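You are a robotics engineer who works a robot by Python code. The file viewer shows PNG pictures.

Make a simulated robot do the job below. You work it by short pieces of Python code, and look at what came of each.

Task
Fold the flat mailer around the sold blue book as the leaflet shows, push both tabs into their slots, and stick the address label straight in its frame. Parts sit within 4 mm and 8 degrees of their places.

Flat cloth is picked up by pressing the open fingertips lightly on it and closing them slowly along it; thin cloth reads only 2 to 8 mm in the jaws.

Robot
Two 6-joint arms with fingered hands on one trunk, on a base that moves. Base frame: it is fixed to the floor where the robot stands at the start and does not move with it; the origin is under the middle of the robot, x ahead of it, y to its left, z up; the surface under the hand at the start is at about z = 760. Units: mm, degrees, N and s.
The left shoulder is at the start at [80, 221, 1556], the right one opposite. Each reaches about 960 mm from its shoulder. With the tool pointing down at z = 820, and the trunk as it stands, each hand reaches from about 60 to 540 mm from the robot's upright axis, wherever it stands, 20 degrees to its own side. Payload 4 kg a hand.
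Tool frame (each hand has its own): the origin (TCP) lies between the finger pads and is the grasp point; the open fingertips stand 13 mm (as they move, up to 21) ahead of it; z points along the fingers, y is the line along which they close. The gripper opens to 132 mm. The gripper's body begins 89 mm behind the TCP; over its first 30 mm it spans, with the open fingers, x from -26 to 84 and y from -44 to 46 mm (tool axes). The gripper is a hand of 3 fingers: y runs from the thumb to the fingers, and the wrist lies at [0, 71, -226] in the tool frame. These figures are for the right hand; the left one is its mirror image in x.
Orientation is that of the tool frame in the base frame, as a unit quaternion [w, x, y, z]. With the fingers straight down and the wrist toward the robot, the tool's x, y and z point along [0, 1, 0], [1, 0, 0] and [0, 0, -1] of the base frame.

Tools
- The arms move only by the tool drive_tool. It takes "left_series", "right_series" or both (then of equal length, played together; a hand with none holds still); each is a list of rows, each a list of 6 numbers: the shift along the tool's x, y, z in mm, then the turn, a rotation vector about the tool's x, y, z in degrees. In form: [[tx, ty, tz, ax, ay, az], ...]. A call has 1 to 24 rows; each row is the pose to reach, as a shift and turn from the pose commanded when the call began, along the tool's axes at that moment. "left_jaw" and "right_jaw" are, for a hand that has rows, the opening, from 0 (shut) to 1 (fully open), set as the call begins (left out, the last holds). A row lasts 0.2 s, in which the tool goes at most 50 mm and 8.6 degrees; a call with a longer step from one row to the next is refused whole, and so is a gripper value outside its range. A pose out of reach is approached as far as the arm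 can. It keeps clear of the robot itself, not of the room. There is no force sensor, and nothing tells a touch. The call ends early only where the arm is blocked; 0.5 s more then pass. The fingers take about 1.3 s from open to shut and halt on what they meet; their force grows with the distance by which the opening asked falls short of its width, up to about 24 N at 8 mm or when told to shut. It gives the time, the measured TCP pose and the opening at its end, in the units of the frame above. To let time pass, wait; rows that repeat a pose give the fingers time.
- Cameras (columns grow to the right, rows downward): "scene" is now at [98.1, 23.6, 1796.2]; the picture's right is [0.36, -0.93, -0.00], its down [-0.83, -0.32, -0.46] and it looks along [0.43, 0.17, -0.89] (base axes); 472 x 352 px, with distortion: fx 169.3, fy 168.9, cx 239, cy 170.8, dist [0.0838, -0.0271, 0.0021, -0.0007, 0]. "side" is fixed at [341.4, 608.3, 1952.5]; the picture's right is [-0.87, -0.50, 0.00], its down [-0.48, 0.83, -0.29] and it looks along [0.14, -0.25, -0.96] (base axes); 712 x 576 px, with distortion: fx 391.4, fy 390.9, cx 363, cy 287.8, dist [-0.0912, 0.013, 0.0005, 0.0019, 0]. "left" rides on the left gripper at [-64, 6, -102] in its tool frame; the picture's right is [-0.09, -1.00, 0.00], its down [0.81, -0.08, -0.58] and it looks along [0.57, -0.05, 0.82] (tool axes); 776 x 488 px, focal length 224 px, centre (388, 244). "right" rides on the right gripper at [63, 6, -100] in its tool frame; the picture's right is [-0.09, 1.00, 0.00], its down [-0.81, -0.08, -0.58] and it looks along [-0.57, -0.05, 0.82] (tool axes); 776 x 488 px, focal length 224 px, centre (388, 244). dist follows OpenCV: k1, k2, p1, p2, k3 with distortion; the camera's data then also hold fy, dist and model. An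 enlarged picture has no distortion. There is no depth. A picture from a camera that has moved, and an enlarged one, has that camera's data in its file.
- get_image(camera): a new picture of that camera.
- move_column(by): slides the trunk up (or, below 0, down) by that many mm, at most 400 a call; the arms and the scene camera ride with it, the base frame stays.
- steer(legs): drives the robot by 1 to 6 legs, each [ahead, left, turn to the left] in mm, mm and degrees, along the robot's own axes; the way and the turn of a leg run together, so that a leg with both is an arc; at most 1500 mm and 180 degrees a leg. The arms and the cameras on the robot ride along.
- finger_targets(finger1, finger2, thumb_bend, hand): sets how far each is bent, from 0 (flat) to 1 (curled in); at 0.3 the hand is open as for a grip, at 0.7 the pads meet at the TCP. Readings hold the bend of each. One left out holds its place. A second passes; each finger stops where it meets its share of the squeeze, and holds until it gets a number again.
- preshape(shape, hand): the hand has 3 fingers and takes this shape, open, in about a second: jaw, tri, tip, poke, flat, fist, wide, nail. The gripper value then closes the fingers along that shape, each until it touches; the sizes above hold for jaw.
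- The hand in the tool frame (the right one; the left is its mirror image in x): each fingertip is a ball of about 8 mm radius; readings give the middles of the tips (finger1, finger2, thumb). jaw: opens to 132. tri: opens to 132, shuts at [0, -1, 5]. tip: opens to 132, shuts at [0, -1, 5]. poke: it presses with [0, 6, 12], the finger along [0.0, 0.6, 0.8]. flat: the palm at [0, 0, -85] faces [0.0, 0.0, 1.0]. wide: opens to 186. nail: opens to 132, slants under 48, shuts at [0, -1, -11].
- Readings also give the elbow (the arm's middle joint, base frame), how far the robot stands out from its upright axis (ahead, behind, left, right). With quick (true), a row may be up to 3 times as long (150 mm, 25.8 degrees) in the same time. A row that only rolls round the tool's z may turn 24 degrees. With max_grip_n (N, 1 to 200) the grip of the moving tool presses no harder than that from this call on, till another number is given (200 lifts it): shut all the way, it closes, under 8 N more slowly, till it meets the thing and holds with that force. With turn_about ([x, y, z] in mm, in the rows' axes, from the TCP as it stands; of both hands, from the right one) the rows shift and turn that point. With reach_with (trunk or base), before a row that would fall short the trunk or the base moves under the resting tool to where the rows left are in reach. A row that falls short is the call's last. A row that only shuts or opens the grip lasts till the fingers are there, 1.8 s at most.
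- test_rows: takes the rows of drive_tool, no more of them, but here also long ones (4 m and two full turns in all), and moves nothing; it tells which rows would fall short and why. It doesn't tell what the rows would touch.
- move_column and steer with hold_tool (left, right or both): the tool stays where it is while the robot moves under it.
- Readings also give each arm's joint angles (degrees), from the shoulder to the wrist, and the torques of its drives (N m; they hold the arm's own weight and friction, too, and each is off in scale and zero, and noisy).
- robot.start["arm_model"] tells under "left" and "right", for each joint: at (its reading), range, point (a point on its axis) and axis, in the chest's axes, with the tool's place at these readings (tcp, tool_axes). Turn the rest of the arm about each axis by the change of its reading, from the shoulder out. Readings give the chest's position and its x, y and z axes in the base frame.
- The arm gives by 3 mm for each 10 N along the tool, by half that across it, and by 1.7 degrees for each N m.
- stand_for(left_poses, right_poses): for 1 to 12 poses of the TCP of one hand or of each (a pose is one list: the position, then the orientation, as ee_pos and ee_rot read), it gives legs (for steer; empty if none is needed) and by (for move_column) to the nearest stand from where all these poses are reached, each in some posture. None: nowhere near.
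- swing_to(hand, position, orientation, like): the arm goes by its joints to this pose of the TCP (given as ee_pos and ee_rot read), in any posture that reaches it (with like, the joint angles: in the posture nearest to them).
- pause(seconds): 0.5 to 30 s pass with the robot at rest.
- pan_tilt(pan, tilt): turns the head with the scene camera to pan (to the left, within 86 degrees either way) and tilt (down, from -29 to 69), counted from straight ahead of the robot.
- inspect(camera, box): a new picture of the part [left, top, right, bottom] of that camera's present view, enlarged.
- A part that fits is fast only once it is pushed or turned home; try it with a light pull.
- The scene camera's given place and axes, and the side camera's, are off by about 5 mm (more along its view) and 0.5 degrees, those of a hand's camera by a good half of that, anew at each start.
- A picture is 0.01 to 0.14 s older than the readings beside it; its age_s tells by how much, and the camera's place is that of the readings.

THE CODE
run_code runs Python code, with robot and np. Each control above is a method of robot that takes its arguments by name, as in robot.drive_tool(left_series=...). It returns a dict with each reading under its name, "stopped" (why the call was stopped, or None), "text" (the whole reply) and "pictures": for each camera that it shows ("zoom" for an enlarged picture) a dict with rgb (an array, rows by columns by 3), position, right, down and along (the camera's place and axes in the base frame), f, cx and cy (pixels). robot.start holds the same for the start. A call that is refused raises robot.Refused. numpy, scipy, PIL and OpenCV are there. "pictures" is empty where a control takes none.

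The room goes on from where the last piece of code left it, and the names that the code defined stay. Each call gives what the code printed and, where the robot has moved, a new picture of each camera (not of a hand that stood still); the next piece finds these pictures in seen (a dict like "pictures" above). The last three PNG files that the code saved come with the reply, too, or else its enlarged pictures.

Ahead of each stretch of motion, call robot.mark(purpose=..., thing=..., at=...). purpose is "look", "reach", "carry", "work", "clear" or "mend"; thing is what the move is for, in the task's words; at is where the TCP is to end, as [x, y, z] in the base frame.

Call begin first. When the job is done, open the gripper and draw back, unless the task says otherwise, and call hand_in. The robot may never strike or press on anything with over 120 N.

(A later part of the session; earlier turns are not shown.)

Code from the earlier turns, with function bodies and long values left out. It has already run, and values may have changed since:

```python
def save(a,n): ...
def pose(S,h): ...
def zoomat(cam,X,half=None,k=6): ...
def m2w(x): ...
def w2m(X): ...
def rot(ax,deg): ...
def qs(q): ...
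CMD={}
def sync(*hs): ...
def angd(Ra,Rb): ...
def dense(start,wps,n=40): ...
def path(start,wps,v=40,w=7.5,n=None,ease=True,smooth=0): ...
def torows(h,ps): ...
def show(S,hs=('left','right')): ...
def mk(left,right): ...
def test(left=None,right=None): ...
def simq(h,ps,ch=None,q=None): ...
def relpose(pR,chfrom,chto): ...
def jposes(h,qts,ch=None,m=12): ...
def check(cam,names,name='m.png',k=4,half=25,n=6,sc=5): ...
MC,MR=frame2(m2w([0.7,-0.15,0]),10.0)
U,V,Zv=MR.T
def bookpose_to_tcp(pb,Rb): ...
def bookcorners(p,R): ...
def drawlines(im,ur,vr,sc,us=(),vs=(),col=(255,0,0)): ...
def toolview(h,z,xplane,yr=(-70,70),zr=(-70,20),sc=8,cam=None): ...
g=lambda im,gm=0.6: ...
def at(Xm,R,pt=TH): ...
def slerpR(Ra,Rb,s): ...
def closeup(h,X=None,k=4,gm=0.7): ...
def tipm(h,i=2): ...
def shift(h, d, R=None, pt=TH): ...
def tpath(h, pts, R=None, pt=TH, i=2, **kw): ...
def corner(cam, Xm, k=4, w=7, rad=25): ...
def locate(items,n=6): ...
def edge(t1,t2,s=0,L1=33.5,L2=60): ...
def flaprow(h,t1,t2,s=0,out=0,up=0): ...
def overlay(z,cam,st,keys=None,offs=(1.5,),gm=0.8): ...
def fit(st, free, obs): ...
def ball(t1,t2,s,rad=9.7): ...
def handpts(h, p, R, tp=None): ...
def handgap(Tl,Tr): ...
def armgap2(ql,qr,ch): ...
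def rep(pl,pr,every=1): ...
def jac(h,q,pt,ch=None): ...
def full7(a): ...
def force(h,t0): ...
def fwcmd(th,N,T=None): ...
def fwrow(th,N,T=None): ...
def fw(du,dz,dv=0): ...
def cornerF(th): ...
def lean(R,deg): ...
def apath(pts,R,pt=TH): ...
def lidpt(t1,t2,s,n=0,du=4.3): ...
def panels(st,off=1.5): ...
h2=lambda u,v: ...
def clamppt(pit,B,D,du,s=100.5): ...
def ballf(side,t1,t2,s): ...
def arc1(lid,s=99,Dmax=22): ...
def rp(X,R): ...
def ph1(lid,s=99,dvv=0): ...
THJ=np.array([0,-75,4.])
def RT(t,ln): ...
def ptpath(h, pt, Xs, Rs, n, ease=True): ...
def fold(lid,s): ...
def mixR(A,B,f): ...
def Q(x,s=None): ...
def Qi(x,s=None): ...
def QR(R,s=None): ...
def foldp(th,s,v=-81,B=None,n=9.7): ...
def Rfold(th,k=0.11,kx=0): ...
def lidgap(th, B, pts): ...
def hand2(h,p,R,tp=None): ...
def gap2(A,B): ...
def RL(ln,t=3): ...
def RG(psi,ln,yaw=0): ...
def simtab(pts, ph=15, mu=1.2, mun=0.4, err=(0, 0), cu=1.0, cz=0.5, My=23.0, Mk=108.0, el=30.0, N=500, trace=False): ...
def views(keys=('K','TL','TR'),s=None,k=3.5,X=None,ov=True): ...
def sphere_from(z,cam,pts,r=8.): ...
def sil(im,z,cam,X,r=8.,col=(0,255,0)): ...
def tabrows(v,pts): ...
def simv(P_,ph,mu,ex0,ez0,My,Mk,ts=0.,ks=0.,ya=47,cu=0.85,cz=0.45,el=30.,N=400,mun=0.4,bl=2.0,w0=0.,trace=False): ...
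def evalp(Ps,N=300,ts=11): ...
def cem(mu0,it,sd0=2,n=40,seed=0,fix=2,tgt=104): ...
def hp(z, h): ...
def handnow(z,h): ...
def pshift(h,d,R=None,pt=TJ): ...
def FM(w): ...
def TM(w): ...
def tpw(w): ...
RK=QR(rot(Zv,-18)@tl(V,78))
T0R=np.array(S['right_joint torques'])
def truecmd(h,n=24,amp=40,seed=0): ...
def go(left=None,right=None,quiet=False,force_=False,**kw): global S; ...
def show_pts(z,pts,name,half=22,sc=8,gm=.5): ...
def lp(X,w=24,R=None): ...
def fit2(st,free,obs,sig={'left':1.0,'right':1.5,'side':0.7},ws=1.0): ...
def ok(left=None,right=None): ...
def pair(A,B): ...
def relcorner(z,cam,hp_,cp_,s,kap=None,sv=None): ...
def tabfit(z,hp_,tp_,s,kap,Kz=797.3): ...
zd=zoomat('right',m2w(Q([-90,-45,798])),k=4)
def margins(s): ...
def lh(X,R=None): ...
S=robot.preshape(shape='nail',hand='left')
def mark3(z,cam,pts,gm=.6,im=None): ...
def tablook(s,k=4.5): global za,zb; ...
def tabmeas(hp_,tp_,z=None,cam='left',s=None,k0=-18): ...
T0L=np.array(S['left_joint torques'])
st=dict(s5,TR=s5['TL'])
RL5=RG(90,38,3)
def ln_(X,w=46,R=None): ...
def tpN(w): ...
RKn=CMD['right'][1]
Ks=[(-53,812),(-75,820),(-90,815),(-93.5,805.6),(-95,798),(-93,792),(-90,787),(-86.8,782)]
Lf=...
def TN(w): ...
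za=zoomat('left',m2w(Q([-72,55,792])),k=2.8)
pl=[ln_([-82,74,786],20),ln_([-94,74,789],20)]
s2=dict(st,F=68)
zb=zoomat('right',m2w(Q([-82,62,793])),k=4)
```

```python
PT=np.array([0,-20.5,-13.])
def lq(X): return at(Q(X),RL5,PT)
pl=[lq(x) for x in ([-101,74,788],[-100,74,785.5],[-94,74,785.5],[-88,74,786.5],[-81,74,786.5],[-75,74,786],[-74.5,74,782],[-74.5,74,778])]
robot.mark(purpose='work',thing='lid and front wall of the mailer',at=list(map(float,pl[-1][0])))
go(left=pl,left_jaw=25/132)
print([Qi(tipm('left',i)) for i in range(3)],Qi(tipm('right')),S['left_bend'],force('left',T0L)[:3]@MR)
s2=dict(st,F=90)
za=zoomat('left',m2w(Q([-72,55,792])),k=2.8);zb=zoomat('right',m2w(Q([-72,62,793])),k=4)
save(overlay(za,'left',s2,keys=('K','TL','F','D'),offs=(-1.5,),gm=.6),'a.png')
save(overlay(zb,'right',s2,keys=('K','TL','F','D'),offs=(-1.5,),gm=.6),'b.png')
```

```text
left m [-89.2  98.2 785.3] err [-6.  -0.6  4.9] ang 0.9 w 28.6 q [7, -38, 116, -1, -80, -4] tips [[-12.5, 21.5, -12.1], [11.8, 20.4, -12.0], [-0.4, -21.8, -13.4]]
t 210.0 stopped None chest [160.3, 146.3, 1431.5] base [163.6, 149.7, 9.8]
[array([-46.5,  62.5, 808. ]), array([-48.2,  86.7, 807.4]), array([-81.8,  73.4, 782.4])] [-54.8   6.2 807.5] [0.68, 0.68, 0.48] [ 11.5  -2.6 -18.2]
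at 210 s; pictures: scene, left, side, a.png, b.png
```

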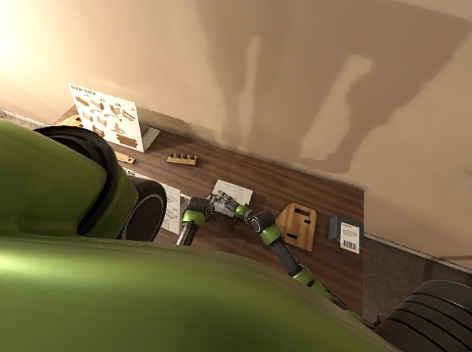

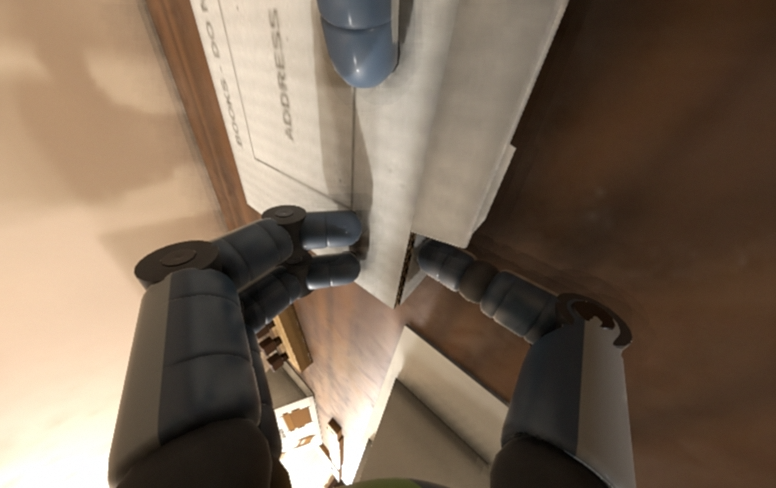

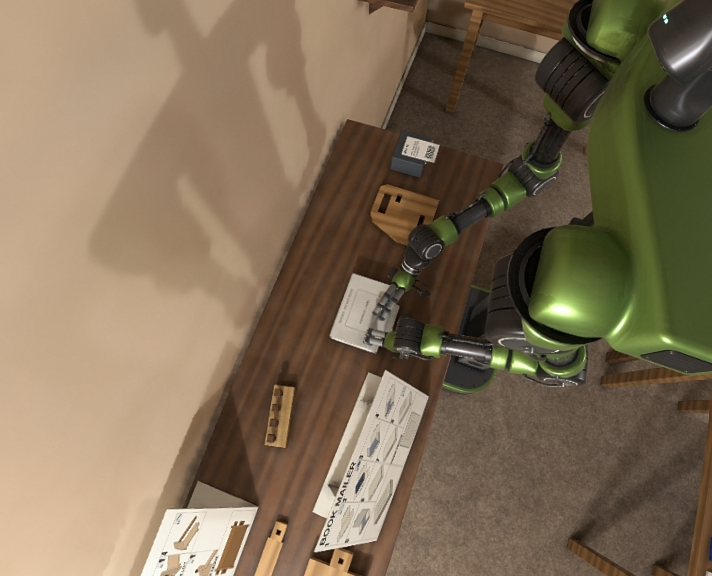

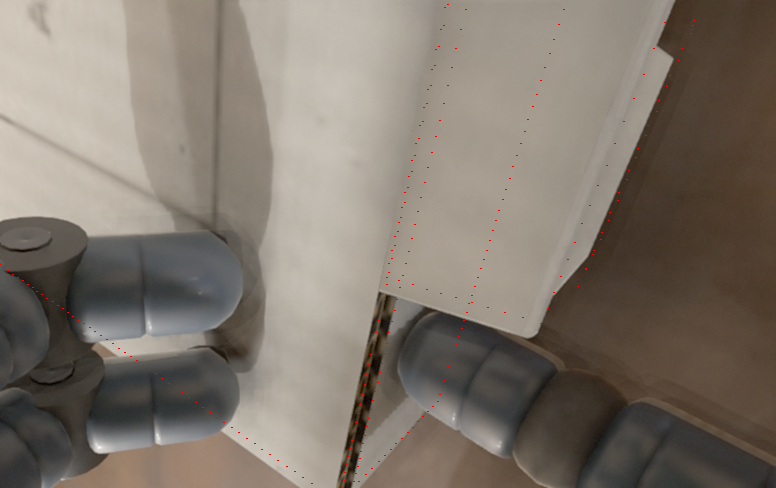

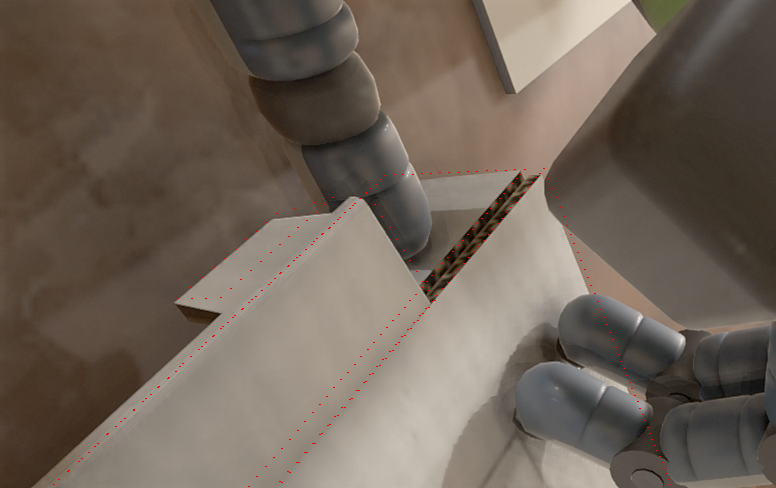

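```python
def rk(X): return at(Q(X),RK,THJ)
print(Qi(w2m(CMD['right'][0]+RK@THJ)),Qi(w2m(CMD['right'][0]+RK@THJ))-Qi(tipm('right')))
vv=-7
WR=[[-58,0,796],[-57,0,803],[-60,-2,814],[-75,-5,819],[-88,vv,817],[-91,vv,810],[-92,vv,804],[-92.5,vv,798.5],[-91.5,vv,792.5],[-89,vv,788.5],[-86,vv,785.5]]
pr=[rk(x) for x in WR]
pl=[lq(x) for x in ([-74,74,776],[-73.5,74,774.5],[-73.5,74,774])]
Ln=hand2('left',*pose(S,'left'));print([round(gap2(Ln,hand2('right',*p_))) for p_ in pr])
robot.mark(purpose='work',thing='tuck flap of the mailer',at=list(map(float,pr[-1][0])))
go(left=pl,right=pr)
print([Qi(tipm('left',i)) for i in range(3)],Qi(tipm('right')),S['left_bend'],force('left',T0L)[:3]@MR,force('right',T0R)[:3]@MR)
def tucklook(s):
    global za,zb,zd
    za=zoomat('left',m2w(Q([-76,45,790])),k=2.6);zb=zoomat('right',m2w(Q([-76,50,788])),k=4.5);zd=zoomat('right',m2w(Q([-76,-45,785])),k=3.5)
    save(overlay(za,'left',s,keys=('K','TL','F','D'),offs=(-1.5,),gm=.6),'a.png')
    save(overlay(zb,'right',s,keys=('K','TL','F','D','SL'),offs=(-1.5,),gm=.5),'b.png')
    save(overlay(zd,'right',s,keys=('K','TR','F','D','SR'),offs=(-1.5,),gm=.45),'c.png')
tucklook(dict(st,F=90,K=55))
```

```text
[-58.3   0.9 795.5] [ -3.5  -5.4 -12. ]
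[37, 38, 37, 26, 18, 14, 13, 13, 14, 17, 18]
left m [-85.9  99.1 784.5] err [-3.7  0.4  8.1] ang 1.3 w 29.9 q [7, -38, 116, -1, -79, -4] tips [[-12.2, 22.1, -12.7], [12.4, 22.9, -11.9], [-0.1, -21.3, -13.7]]
right m [-119.4   26.6  863.7] err [-4.2 -0.9  4. ] ang 0.3 w 131.2 q [-56, -21, 102, 18, -47, -29] tips [[11.8, 73.8, 4.6], [-12.3, 73.8, 4.6], [-0.1, -75.0, 4.5]]
t 212.7 stopped None chest [160.6, 146.4, 1431.3] base [163.7, 149.7, 9.8]
[array([-43.3,  63.6, 808.1]), array([-43.2,  88.2, 808.3]), array([-78.2,  74.6, 781.8])] [-90.3  -7.6 789.4] [0.67, 0.67, 0.48] [  4.7  -0.8 -19.9] [ 6.4  3.7 -8.7]
at 213 s; pictures: scene, right, left, side, a.png, b.png, c.png
```

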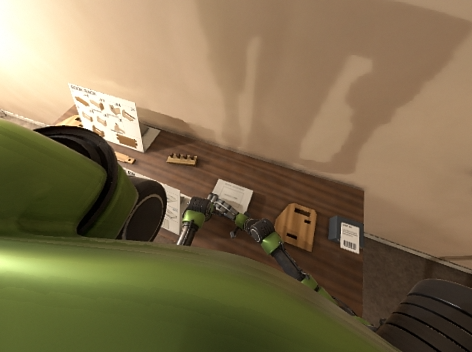

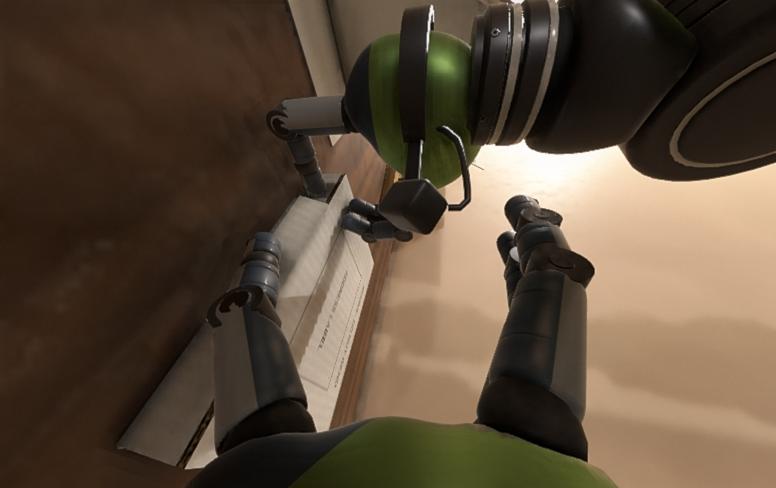

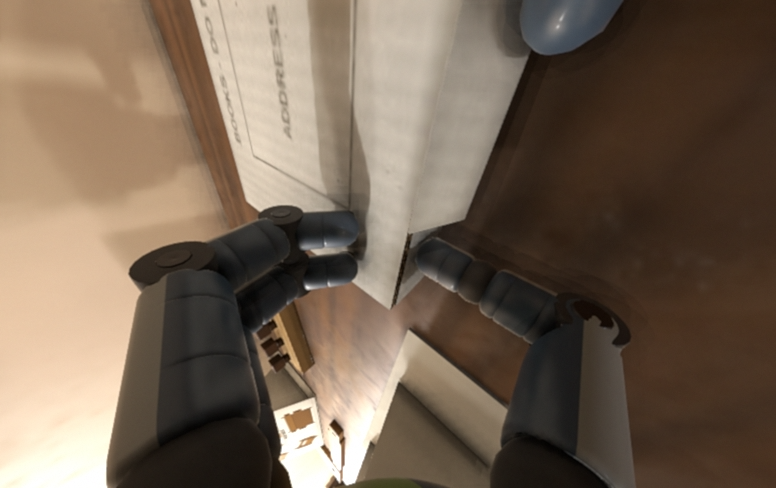

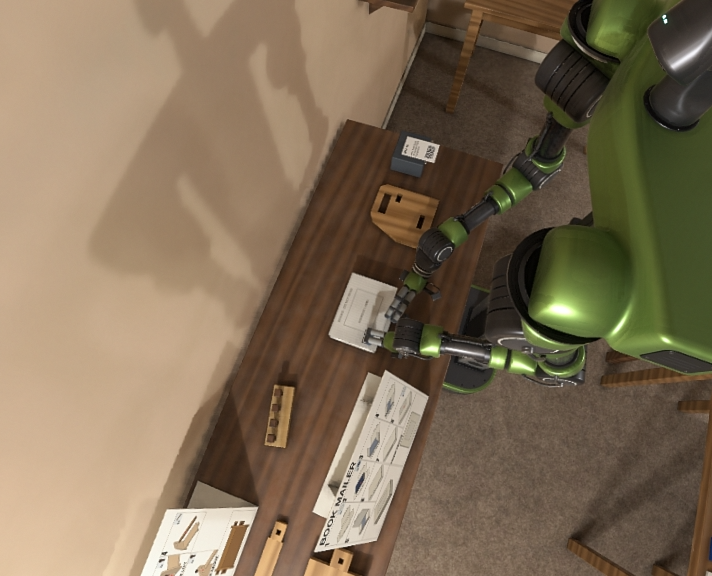

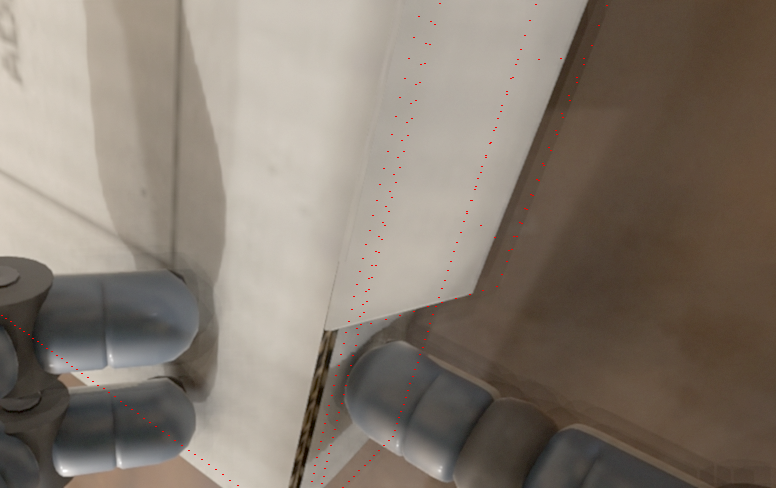

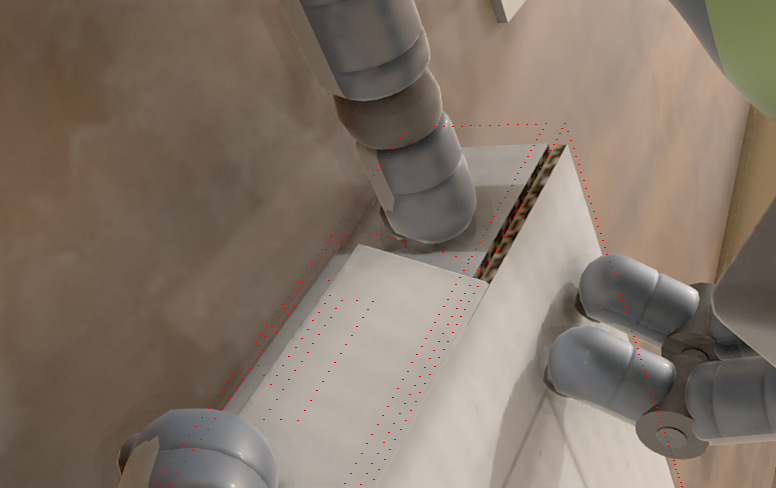

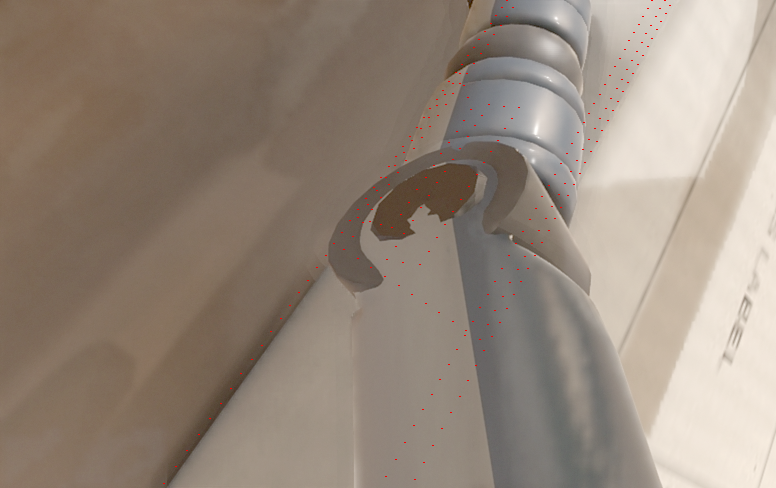

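```python
zc_=zoomat('side',m2w(Q([-20,0,799])),k=6);ze=zoomat('right',m2w(Q([-74,-100,780])),k=4.5)
oL=[(za,'left','K',3,-1.5,325,331),(za,'left','K',2,-1.5,474,292)]
oR=[(zb,'right','K',3,-1.5,489,283),(zb,'right','D',2,-1.5,567,144),(zb,'right','F',2,-1.5,549,144),(zb,'right','K',2,-1.5,359,244)]
s5=fit2(dict(st,F=88,K=52),['du','dv','yaw','F','K'],oL+oR)
save(overlay(zc_,'side',s5,keys=('K','F','D'),offs=(-1.5,),gm=.9),'c.png')
save(overlay(ze,'right',s5,keys=('K','F','D'),offs=(-1.5,),gm=.55),'b.png')
```

```text
{'du': (-28.0, 1.0), 'dv': (25.1, 1.1), 'yaw': (0.6, 0.4), 'F': (90.0, 0.7), 'K': (50.6, 1.1)} cam offs {'left': [-0.5, 0.3, 1.8], 'right': [1.1, -0.6, -0.8]}
res/sig [ 1.3 -1.  -1.1  0.7 -1.2  0.5  0.8 -0.5 -0.   0.   0.5 -0.1]
{'K': [[-73.8, 797.2], [-87.7, 780.1]], 'TL': [[-87.7, 780.1], [-79.3, 776.8]], 'F': [[-72.3, 761.5], [-72.3, 794.3]]}
at 213 s; pictures: c.png, b.png
```

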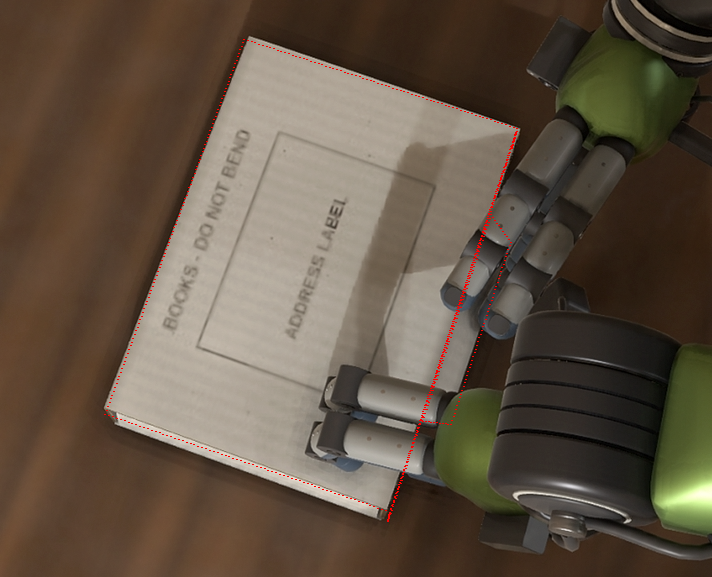

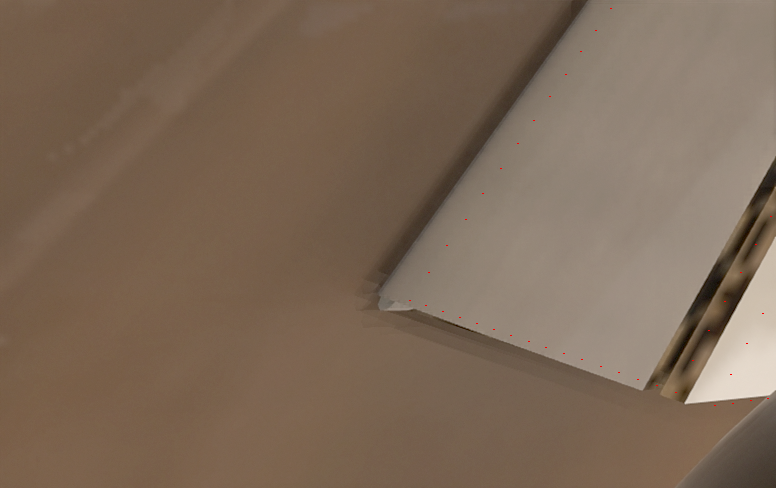

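```python
st=dict(s5,du=-29,dv=24.8,yaw=0.0,TR=s5['TL'])
def rk(X): return at(Q(X),RK,THJ)
print(Qi(w2m(CMD['right'][0]+RK@THJ)),Qi(tipm('right')))
pr=[rk(x) for x in ([-86,-7,784.3],[-83,-7,783],[-80,-7,782])]
pl=[pshift('left',[0,0,-1]),pshift('left',[0,0,-2])]
robot.mark(purpose='work',thing='tabs into their slots',at=list(map(float,pr[-1][0])))
go(left=pl,right=pr)
print([Qi(tipm('left',i)) for i in range(3)],Qi(tipm('right')),S['left_bend'],force('left',T0L)[:3]@MR,force('right',T0R)[:3]@MR)
def tucklook(s):
    global za,zb,zd
    za=zoomat('left',m2w(Q([-76,45,790])),k=2.6);zb=zoomat('right',m2w(Q([-76,55,788])),k=5);zd=zoomat('right',m2w(Q([-74,-85,782])),k=3.5)
    save(overlay(za,'left',s,keys=('K','F','D'),offs=(-1.5,),gm=.6),'a.png')
    save(overlay(zb,'right',s,keys=('K','F','D'),offs=(-1.5,),gm=.5),'b.png')
    save(overlay(zd,'right',s,keys=('K','F','D'),offs=(-1.5,),gm=.5),'c.png')
tucklook(dict(st,F=90,K=72))
```

```text
[-88.9  -8.7 785.5] [-93.2  -9.3 789.4]
left m [-85.7  99.1 784. ] err [-3.5  0.3  9.6] ang 1.5 w 29.9 q [7, -38, 116, 0, -79, -4] tips [[-12.1, 23.1, -13.3], [12.2, 23.3, -13.6], [-0.4, -19.9, -13.8]]
right m [-110.9   27.9  859.3] err [-4.6 -1.3  3.1] ang 0.8 w 131.2 q [-54, -20, 101, 20, -48, -32] tips [[11.8, 73.8, 4.6], [-12.3, 73.8, 4.6], [-0.1, -75.0, 4.5]]
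t 213.8 stopped None chest [159.8, 146.2, 1431.4] base [163.6, 149.7, 9.8]
[array([-46.6,  62.5, 808.8]), array([-47.9,  86.7, 809.4]), array([-80.8,  72.7, 782.1])] [-85.3  -8.2 785.1] [0.67, 0.67, 0.48] [  5.3  -0.4 -28.3] [ 9.5  3.3 -7.6]
at 214 s; pictures: scene, right, side, a.png, b.png, c.png
```

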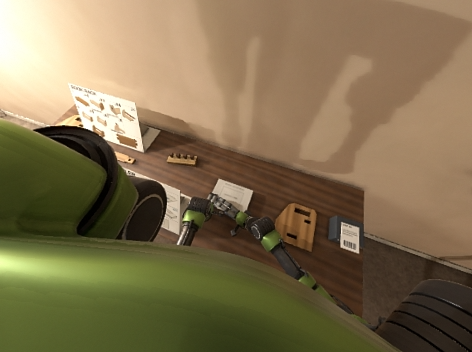

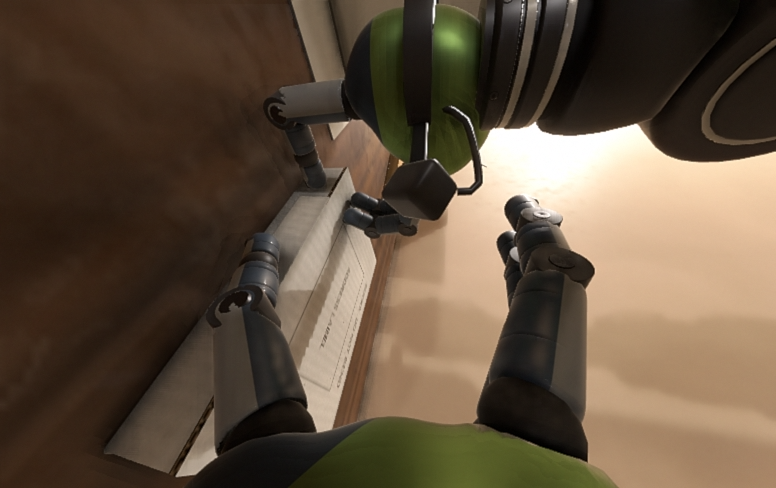

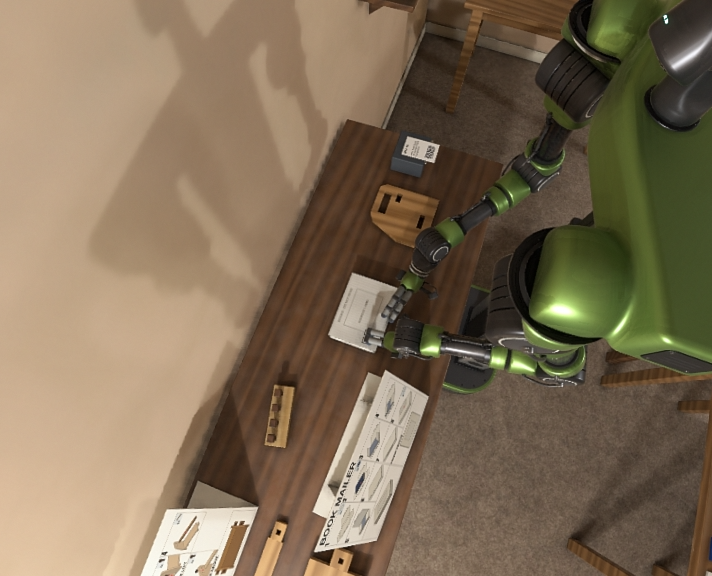

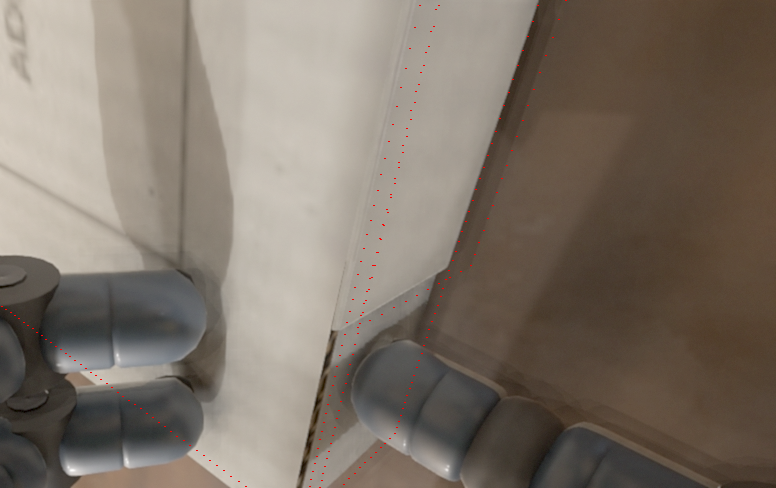

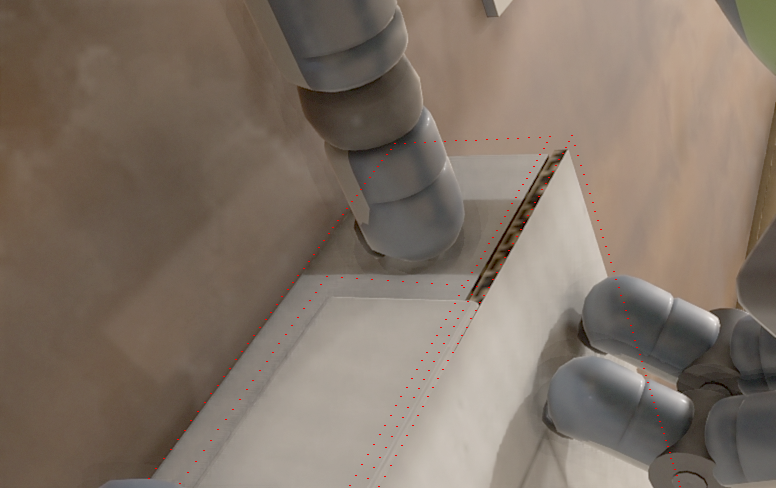

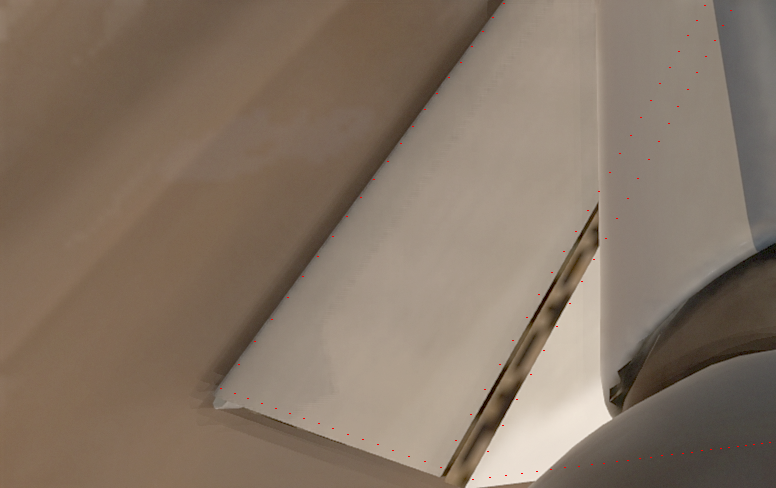

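```python
oL=[(za,'left','K',3,-1.5,337,331),(za,'left','K',2,-1.5,448,267)]
oR=[(zb,'right','K',3,-1.5,474,301),(zb,'right','D',2,-1.5,568,149),(zb,'right','F',2,-1.5,547,154),(zb,'right','K',2,-1.5,331,297),(zd,'right','F',1,-1.5,441,475)]
s5=fit2(dict(st,F=90,K=78),['du','dv','yaw','F','K','B','D'],oL+oR)
pr=[rk(x) for x in ([-77,-7,781.3],[-74,-7,780.7],[-71,-7,780.2])]
pl=[pshift('left',[-.7,0,0]),pshift('left',[-1.4,0,0]),pshift('left',[-2,0,0])]
robot.mark(purpose='work',thing='tabs into their slots',at=list(map(float,pr[-1][0])))
go(left=pl,right=pr)
print([Qi(tipm('left',i)) for i in range(3)],Qi(tipm('right')),S['left_bend'],force('left',T0L)[:3]@MR,force('right',T0R)[:3]@MR)
tucklook(dict(s5,F=90,K=90))
```

```text
{'du': (-27.6, 31.5), 'dv': (25.0, 0.9), 'yaw': (-0.2, 0.1), 'F': (91.9, 54.8), 'K': (75.2, 1.6), 'B': (84.2, 48.9), 'D': (95.9, 47.5)} cam offs {'left': [-0.1, 0.6, 1.0], 'right': [0.1, -1.4, -1.2]}
res/sig [ 0.9 -0.  -0.7 -0.2  0.5 -0.2  2.   0.8 -0.3 -0.2 -2.3 -0.4  0.3 -0.1]
{'K': [[-73.3, 797.9], [-78.8, 776.6]], 'TL': [[-78.8, 776.6], [-69.9, 777.0]], 'F': [[-72.3, 761.5], [-71.2, 794.3]]}
left m [-81.5 100.1 783.3] err [2.8 1.3 8.9] ang 1.6 w 29.7 q [7, -38, 116, 0, -78, -4] tips [[-11.6, 24.3, -12.1], [11.7, 24.2, -13.0], [-0.4, -19.3, -14.1]]
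right m [-101.7   28.8  856.7] err [-4.4 -0.3  2.3] ang 1.0 w 131.2 q [-52, -19, 100, 21, -48, -34] tips [[11.8, 73.8, 4.6], [-12.3, 73.8, 4.6], [-0.1, -75.6, 3.6]]
t 215.0 stopped None chest [160.9, 147.3, 1431.3] base [163.8, 149.7, 9.8]
[array([-40.8,  64.1, 808. ]), array([-42.6,  87.3, 808.8]), array([-76.3,  73.7, 781.9])] [-76.7  -8.  782.1] [0.65, 0.66, 0.48] [ -1.5   0.1 -26. ] [10.6  3.9 -6.7]
at 215 s; pictures: scene, right, side, a.png, b.png, c.png
```

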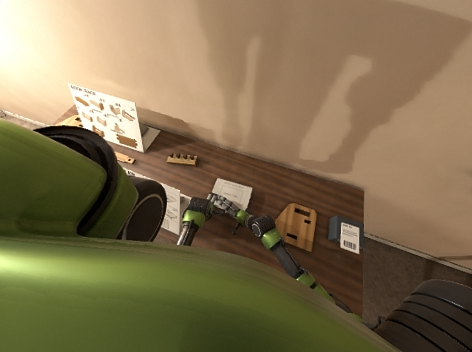

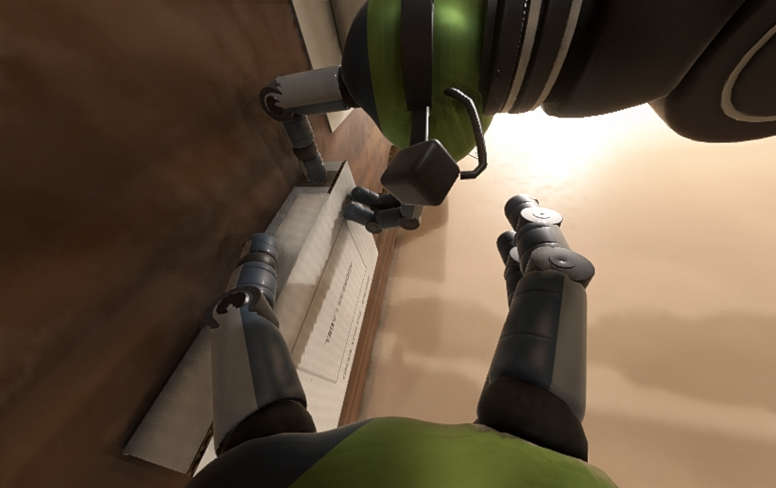

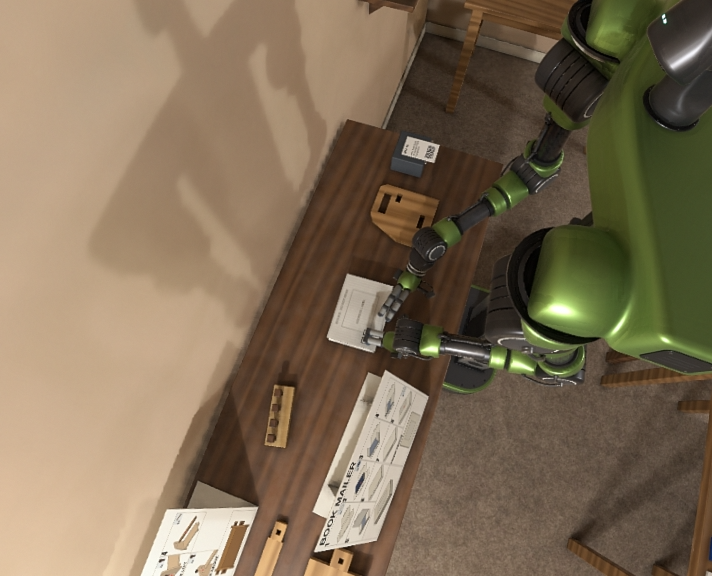

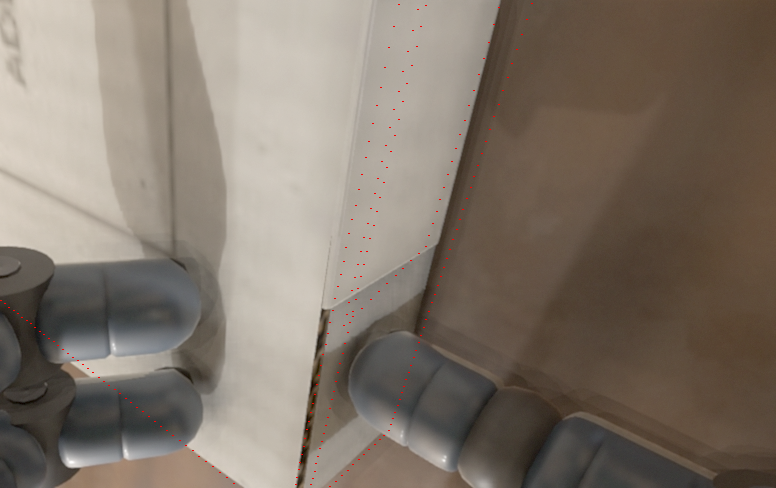

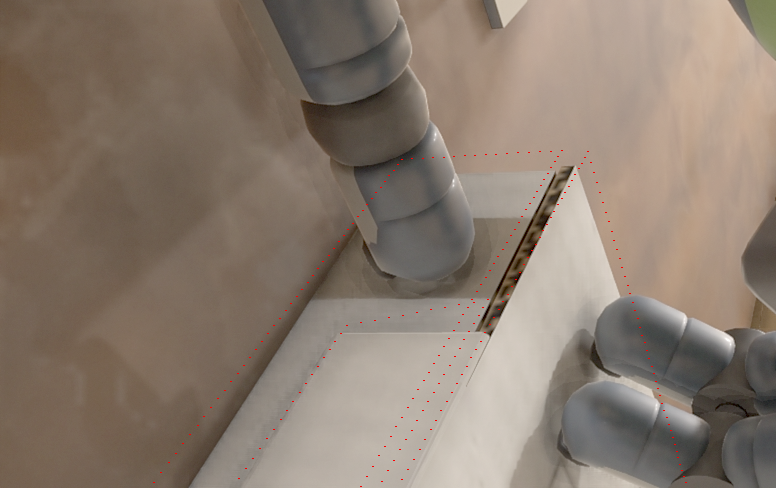

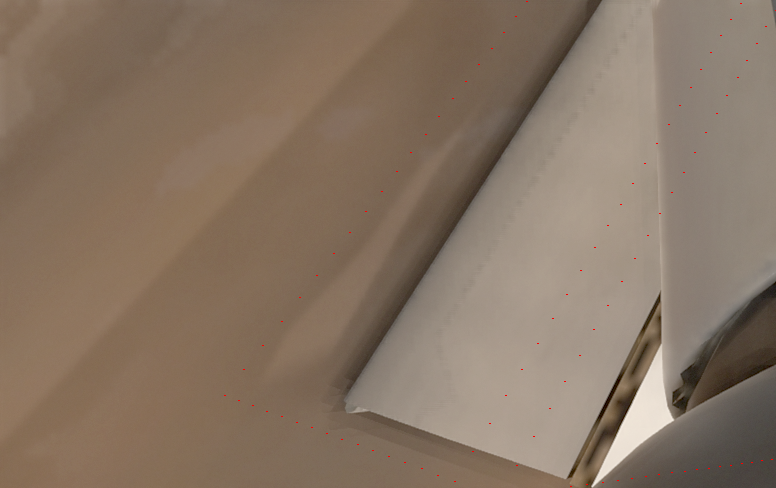

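```python
zc_=zoomat('side',m2w(Q([-20,0,799])),k=6)
oL=[(za,'left','K',3,-1.5,328,309),(za,'left','K',2,-1.5,434,245)]
oR=[(zb,'right','K',3,-1.5,484,334),(zb,'right','D',2,-1.5,576,166),(zb,'right','F',2,-1.5,555,172),(zb,'right','K',2,-1.5,341,333),(zd,'right','F',1,-1.5,567,478),(zd,'right','F',0,-1.5,345,405)]
s5=fit2(dict(st,F=91,K=78),['du','dv','yaw','K','B','D'],oL+oR)
save(overlay(zc_,'side',s5,keys=('K','F','D'),offs=(-1.5,),gm=.9),'c.png')
st=dict(s5,TR=s5['TL'])
print([Qi(tipm('left',i)) for i in range(3)],Qi(tipm('right')),Qi(w2m(CMD['right'][0]+RK@THJ)))
Ln=hand2('left',*pose(S,'left'))
for roll in (0,8,15,22):
    R_=rot(V,roll)@RK
    print(roll,np.round(Qi(w2m(at(Q([-84,0,782]),R_,THJ)[0]+R_@[0,74,5]))),[pair(Ln,hand2('right',*at(Q([-84,v,782]),R_,THJ)))[0::4][:2] for v in (-8,10,20,30,40)],ok(right=[at(Q([-78,28,781]),R_,THJ)]))
```

```text
{'du': (-20.1, 0.9), 'dv': (28.4, 0.9), 'yaw': (3.1, 0.1), 'K': (76.4, 0.8), 'B': (85.1, 0.5), 'D': (95.2, 0.6)} cam offs {'left': [-0.5, 0.3, -0.5], 'right': [1.2, -0.7, -1.5]}
res/sig [-0.2  0.6  0.  -0.6  1.  -1.1  1.9  0.9  0.3 -0.4 -3.1  0.5 -1.   0.5  1.1 -0.5]
{'K': [[-73.8, 797.6], [-78.9, 776.2]], 'TL': [[-78.9, 776.2], [-69.9, 776.8]], 'F': [[-72.3, 761.5], [-71.7, 794.3]]}
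[array([-46.2,  63.1, 808. ]), array([-46.8,  86.4, 808.8]), array([-81.2,  74.6, 781.9])] [-86.1  -6.9 782.1] [-80.3  -6.3 780.2]
0 [-75.  31. 928.] [(27, np.int64(0)), (16, np.int64(0)), (12, np.int64(1)), (8, np.int64(1)), (4, np.int64(36))] OK
8 [-55.  30. 925.] [(38, np.int64(6)), (31, np.int64(7)), (27, np.int64(36)), (17, np.int64(36)), (8, np.int64(36))] OK
15 [-38.  29. 921.] [(48, np.int64(6)), (41, np.int64(36)), (32, np.int64(36)), (23, np.int64(36)), (14, np.int64(36))] OK
22 [-21.  28. 914.] [(55, np.int64(30)), (43, np.int64(47)), (34, np.int64(47)), (27, np.int64(47)), (18, np.int64(24))] OK
at 215 s; pictures: scene, side, c.png
```

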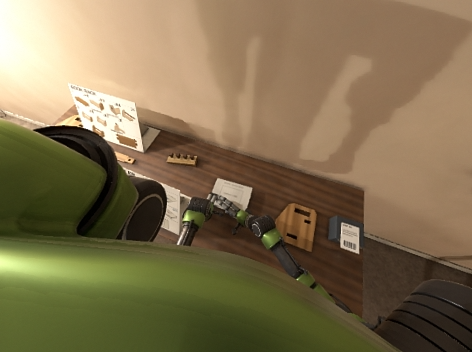

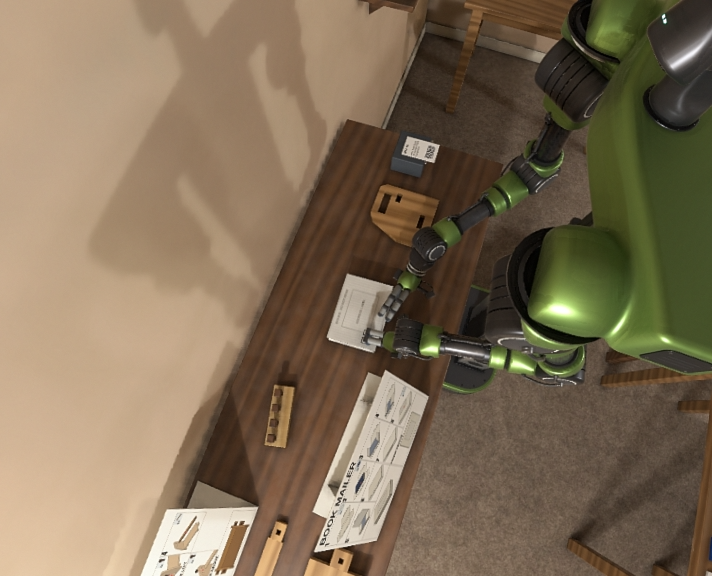

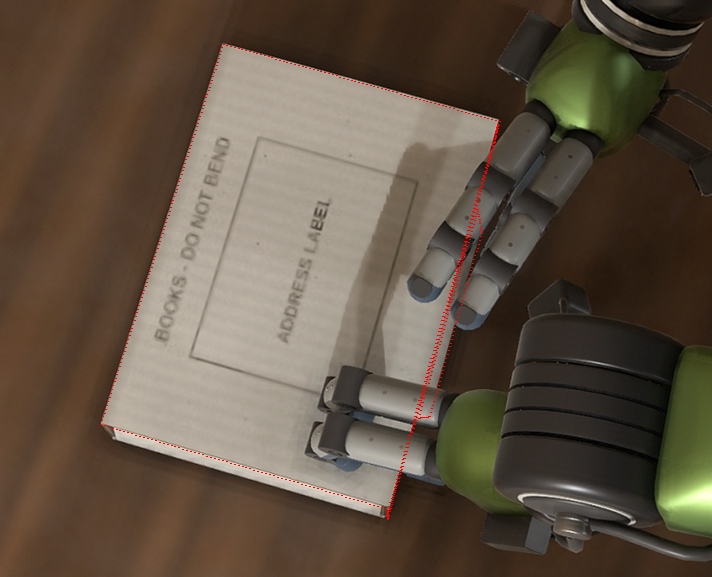

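```python
RK2=rot(V,8)@RK
W_=[([-81,-1,780.8],.25),([-81.5,9,781],.6),([-81.5,20,781],.9),([-80,28,781],1),([-77,30,780.8],1),([-73.5,30,780.5],1),([-70,30,780.3],1)]
pr=[at(Q(x),mixR(RK,RK2,f),THJ) for x,f in W_]
pl=[pshift('left',[d,0,0]) for d in (0,0,0,-.5,-1.5,-3,-4.5)]
print([round(gap2(Ln,hand2('right',*p_))) for p_ in pr])
robot.mark(purpose='work',thing='tabs into their slots',at=list(map(float,pr[-1][0])))
go(left=pl,right=pr)
print([Qi(tipm('left',i)) for i in range(3)],Qi(tipm('right')),S['left_bend'],force('left',T0L)[:3]@MR,force('right',T0R)[:3]@MR)
def tucklook(s):
    global za,zb,zd
    za=zoomat('left',m2w(Q([-76,50,790])),k=2.8);zb=zoomat('right',m2w(Q([-76,65,788])),k=5);zd=zoomat('right',m2w(Q([-74,-75,782])),k=2.6)
    save(overlay(za,'left',s,keys=('K','F','D'),offs=(-1.5,),gm=.6),'a.png')
    save(overlay(zb,'right',s,keys=('K','F','D'),offs=(-1.5,),gm=.5),'b.png')
    save(overlay(zd,'right',s,keys=('K','F','D'),offs=(-1.5,),gm=.5),'c.png')
tucklook(dict(st,F=91,K=90,B=87.5,D=92.8))
```

```text
[28, 28, 27, 20, 20, 21, 22]
left m [-85.6 100.  783.5] err [3.2 1.5 9.1] ang 1.4 w 30.0 q [7, -38, 116, -1, -78, -3] tips [[-12.3, 27.8, -9.8], [12.2, 26.2, -11.2], [-0.4, -19.3, -14.1]]
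right m [-84.3  63.6 849.4] err [-5.7 -2.3 -4. ] ang 1.7 w 131.0 q [-51, -12, 95, 26, -56, -32] tips [[11.8, 73.8, 4.6], [-12.3, 73.8, 4.6], [-0.3, -78.2, 3.0]]
t 217.1 stopped None chest [160.8, 147.5, 1431.5] base [163.7, 149.8, 9.8]
[array([-46. ,  62.6, 808.6]), array([-48.2,  87.1, 808.9]), array([-85.3,  74.5, 782.2])] [-78.4  25.4 774. ] [0.63, 0.64, 0.48] [ -6.5  -5.7 -24.1] [14.8 10.5  0.5]
at 217 s; pictures: scene, right, side, a.png, b.png, c.png
```

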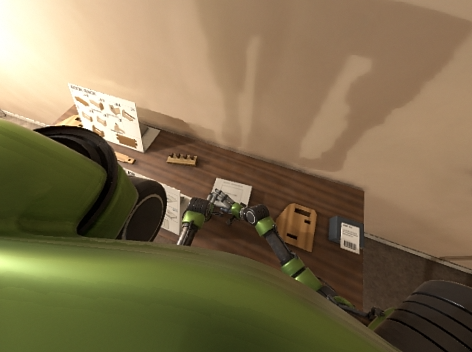

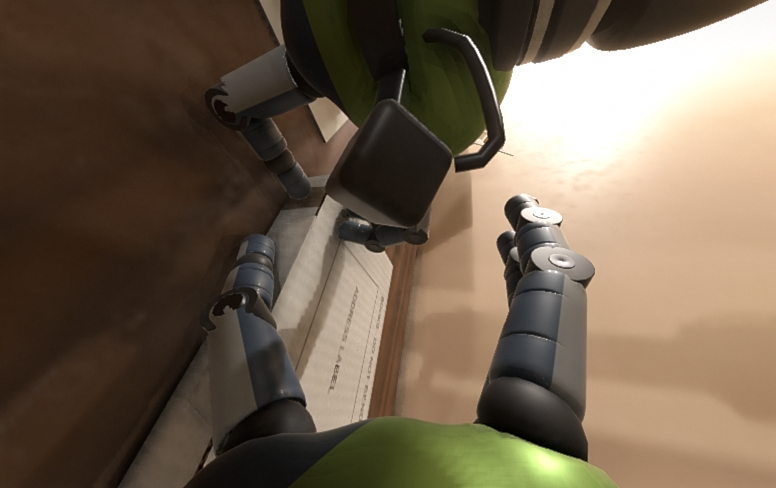

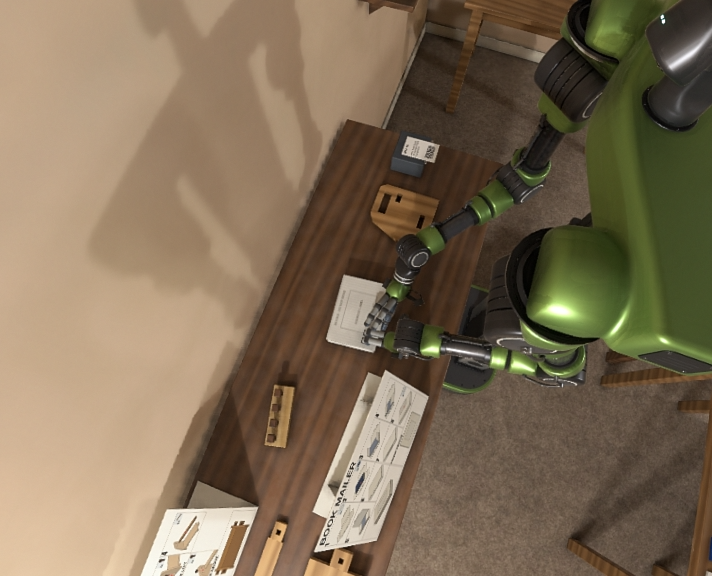

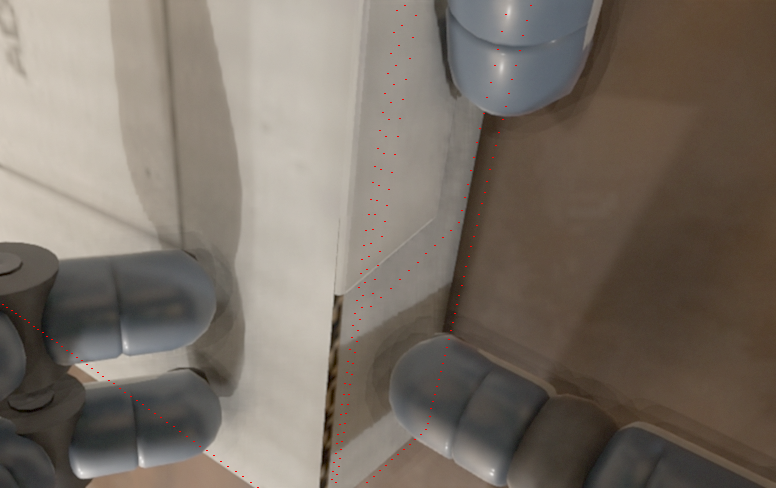

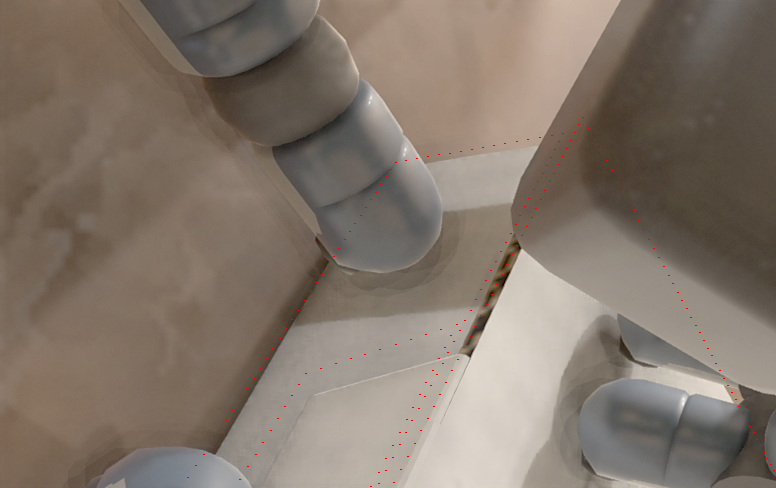

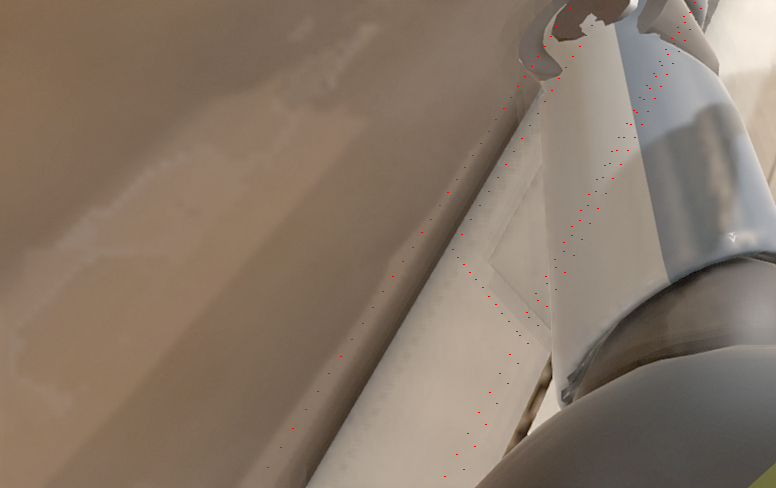

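```python
W_=[[-80,26,777],[-90,22,779],[-100,10,786],[-108,-10,797]]
pr=[at(Q(x),RK2,THJ) for x in W_]
pl=[pshift('left',[d,0,0]) for d in (2,4,4,4)]
print([round(gap2(hand2('left',*pose(S,'left')),hand2('right',*p_))) for p_ in pr])
robot.mark(purpose='clear',thing='tuck flap of the mailer',at=list(map(float,pr[-1][0])))
go(left=pl,right=pr)
print([Qi(tipm('left',i)) for i in range(3)],Qi(tipm('right')),S['left_bend'],force('left',T0L)[:3]@MR,force('right',T0R)[:3]@MR)
za=zoomat('left',m2w(Q([-76,45,790])),k=2.8);zb=zoomat('right',m2w(Q([-76,45,783])),k=4.5);zd=zoomat('right',m2w(Q([-74,-45,782])),k=2.6)
s2=dict(st,K=88,F=91)
save(overlay(za,'left',s2,keys=('K','F','D'),offs=(-1.5,),gm=.6),'a.png')
save(g(zb['rgb'],.7),'b.png');save(g(zd['rgb'],.7),'c.png')
```

```text
[23, 23, 24, 28]
left m [-83.  101.1 782.1] err [1.7 2.3 7.7] ang 1.3 w 29.9 q [7, -38, 116, 0, -79, -3] tips [[-11.7, 24.5, -12.5], [12.1, 24.2, -12.4], [-0.4, -19.3, -14.1]]
right m [-114.8   24.8  869.3] err [-0.4  0.9 -0.8] ang 0.3 w 131.1 q [-51, -20, 104, 26, -55, -33] tips [[11.8, 73.8, 4.6], [-12.3, 73.8, 4.6], [-0.1, -75.2, 3.8]]
t 219.3 stopped None chest [161.2, 147.9, 1431.5] base [163.7, 149.7, 9.8]
[array([-47.7,  64.1, 807.2]), array([-47.9,  87.9, 807.1]), array([-82.7,  75.5, 780.8])] [-108.    -9.   795.9] [0.64, 0.65, 0.48] [ -2.9  -4.4 -24.7] [ 0.4  2.1 -1.1]
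at 219 s; pictures: scene, right, side, a.png, b.png, c.png
```

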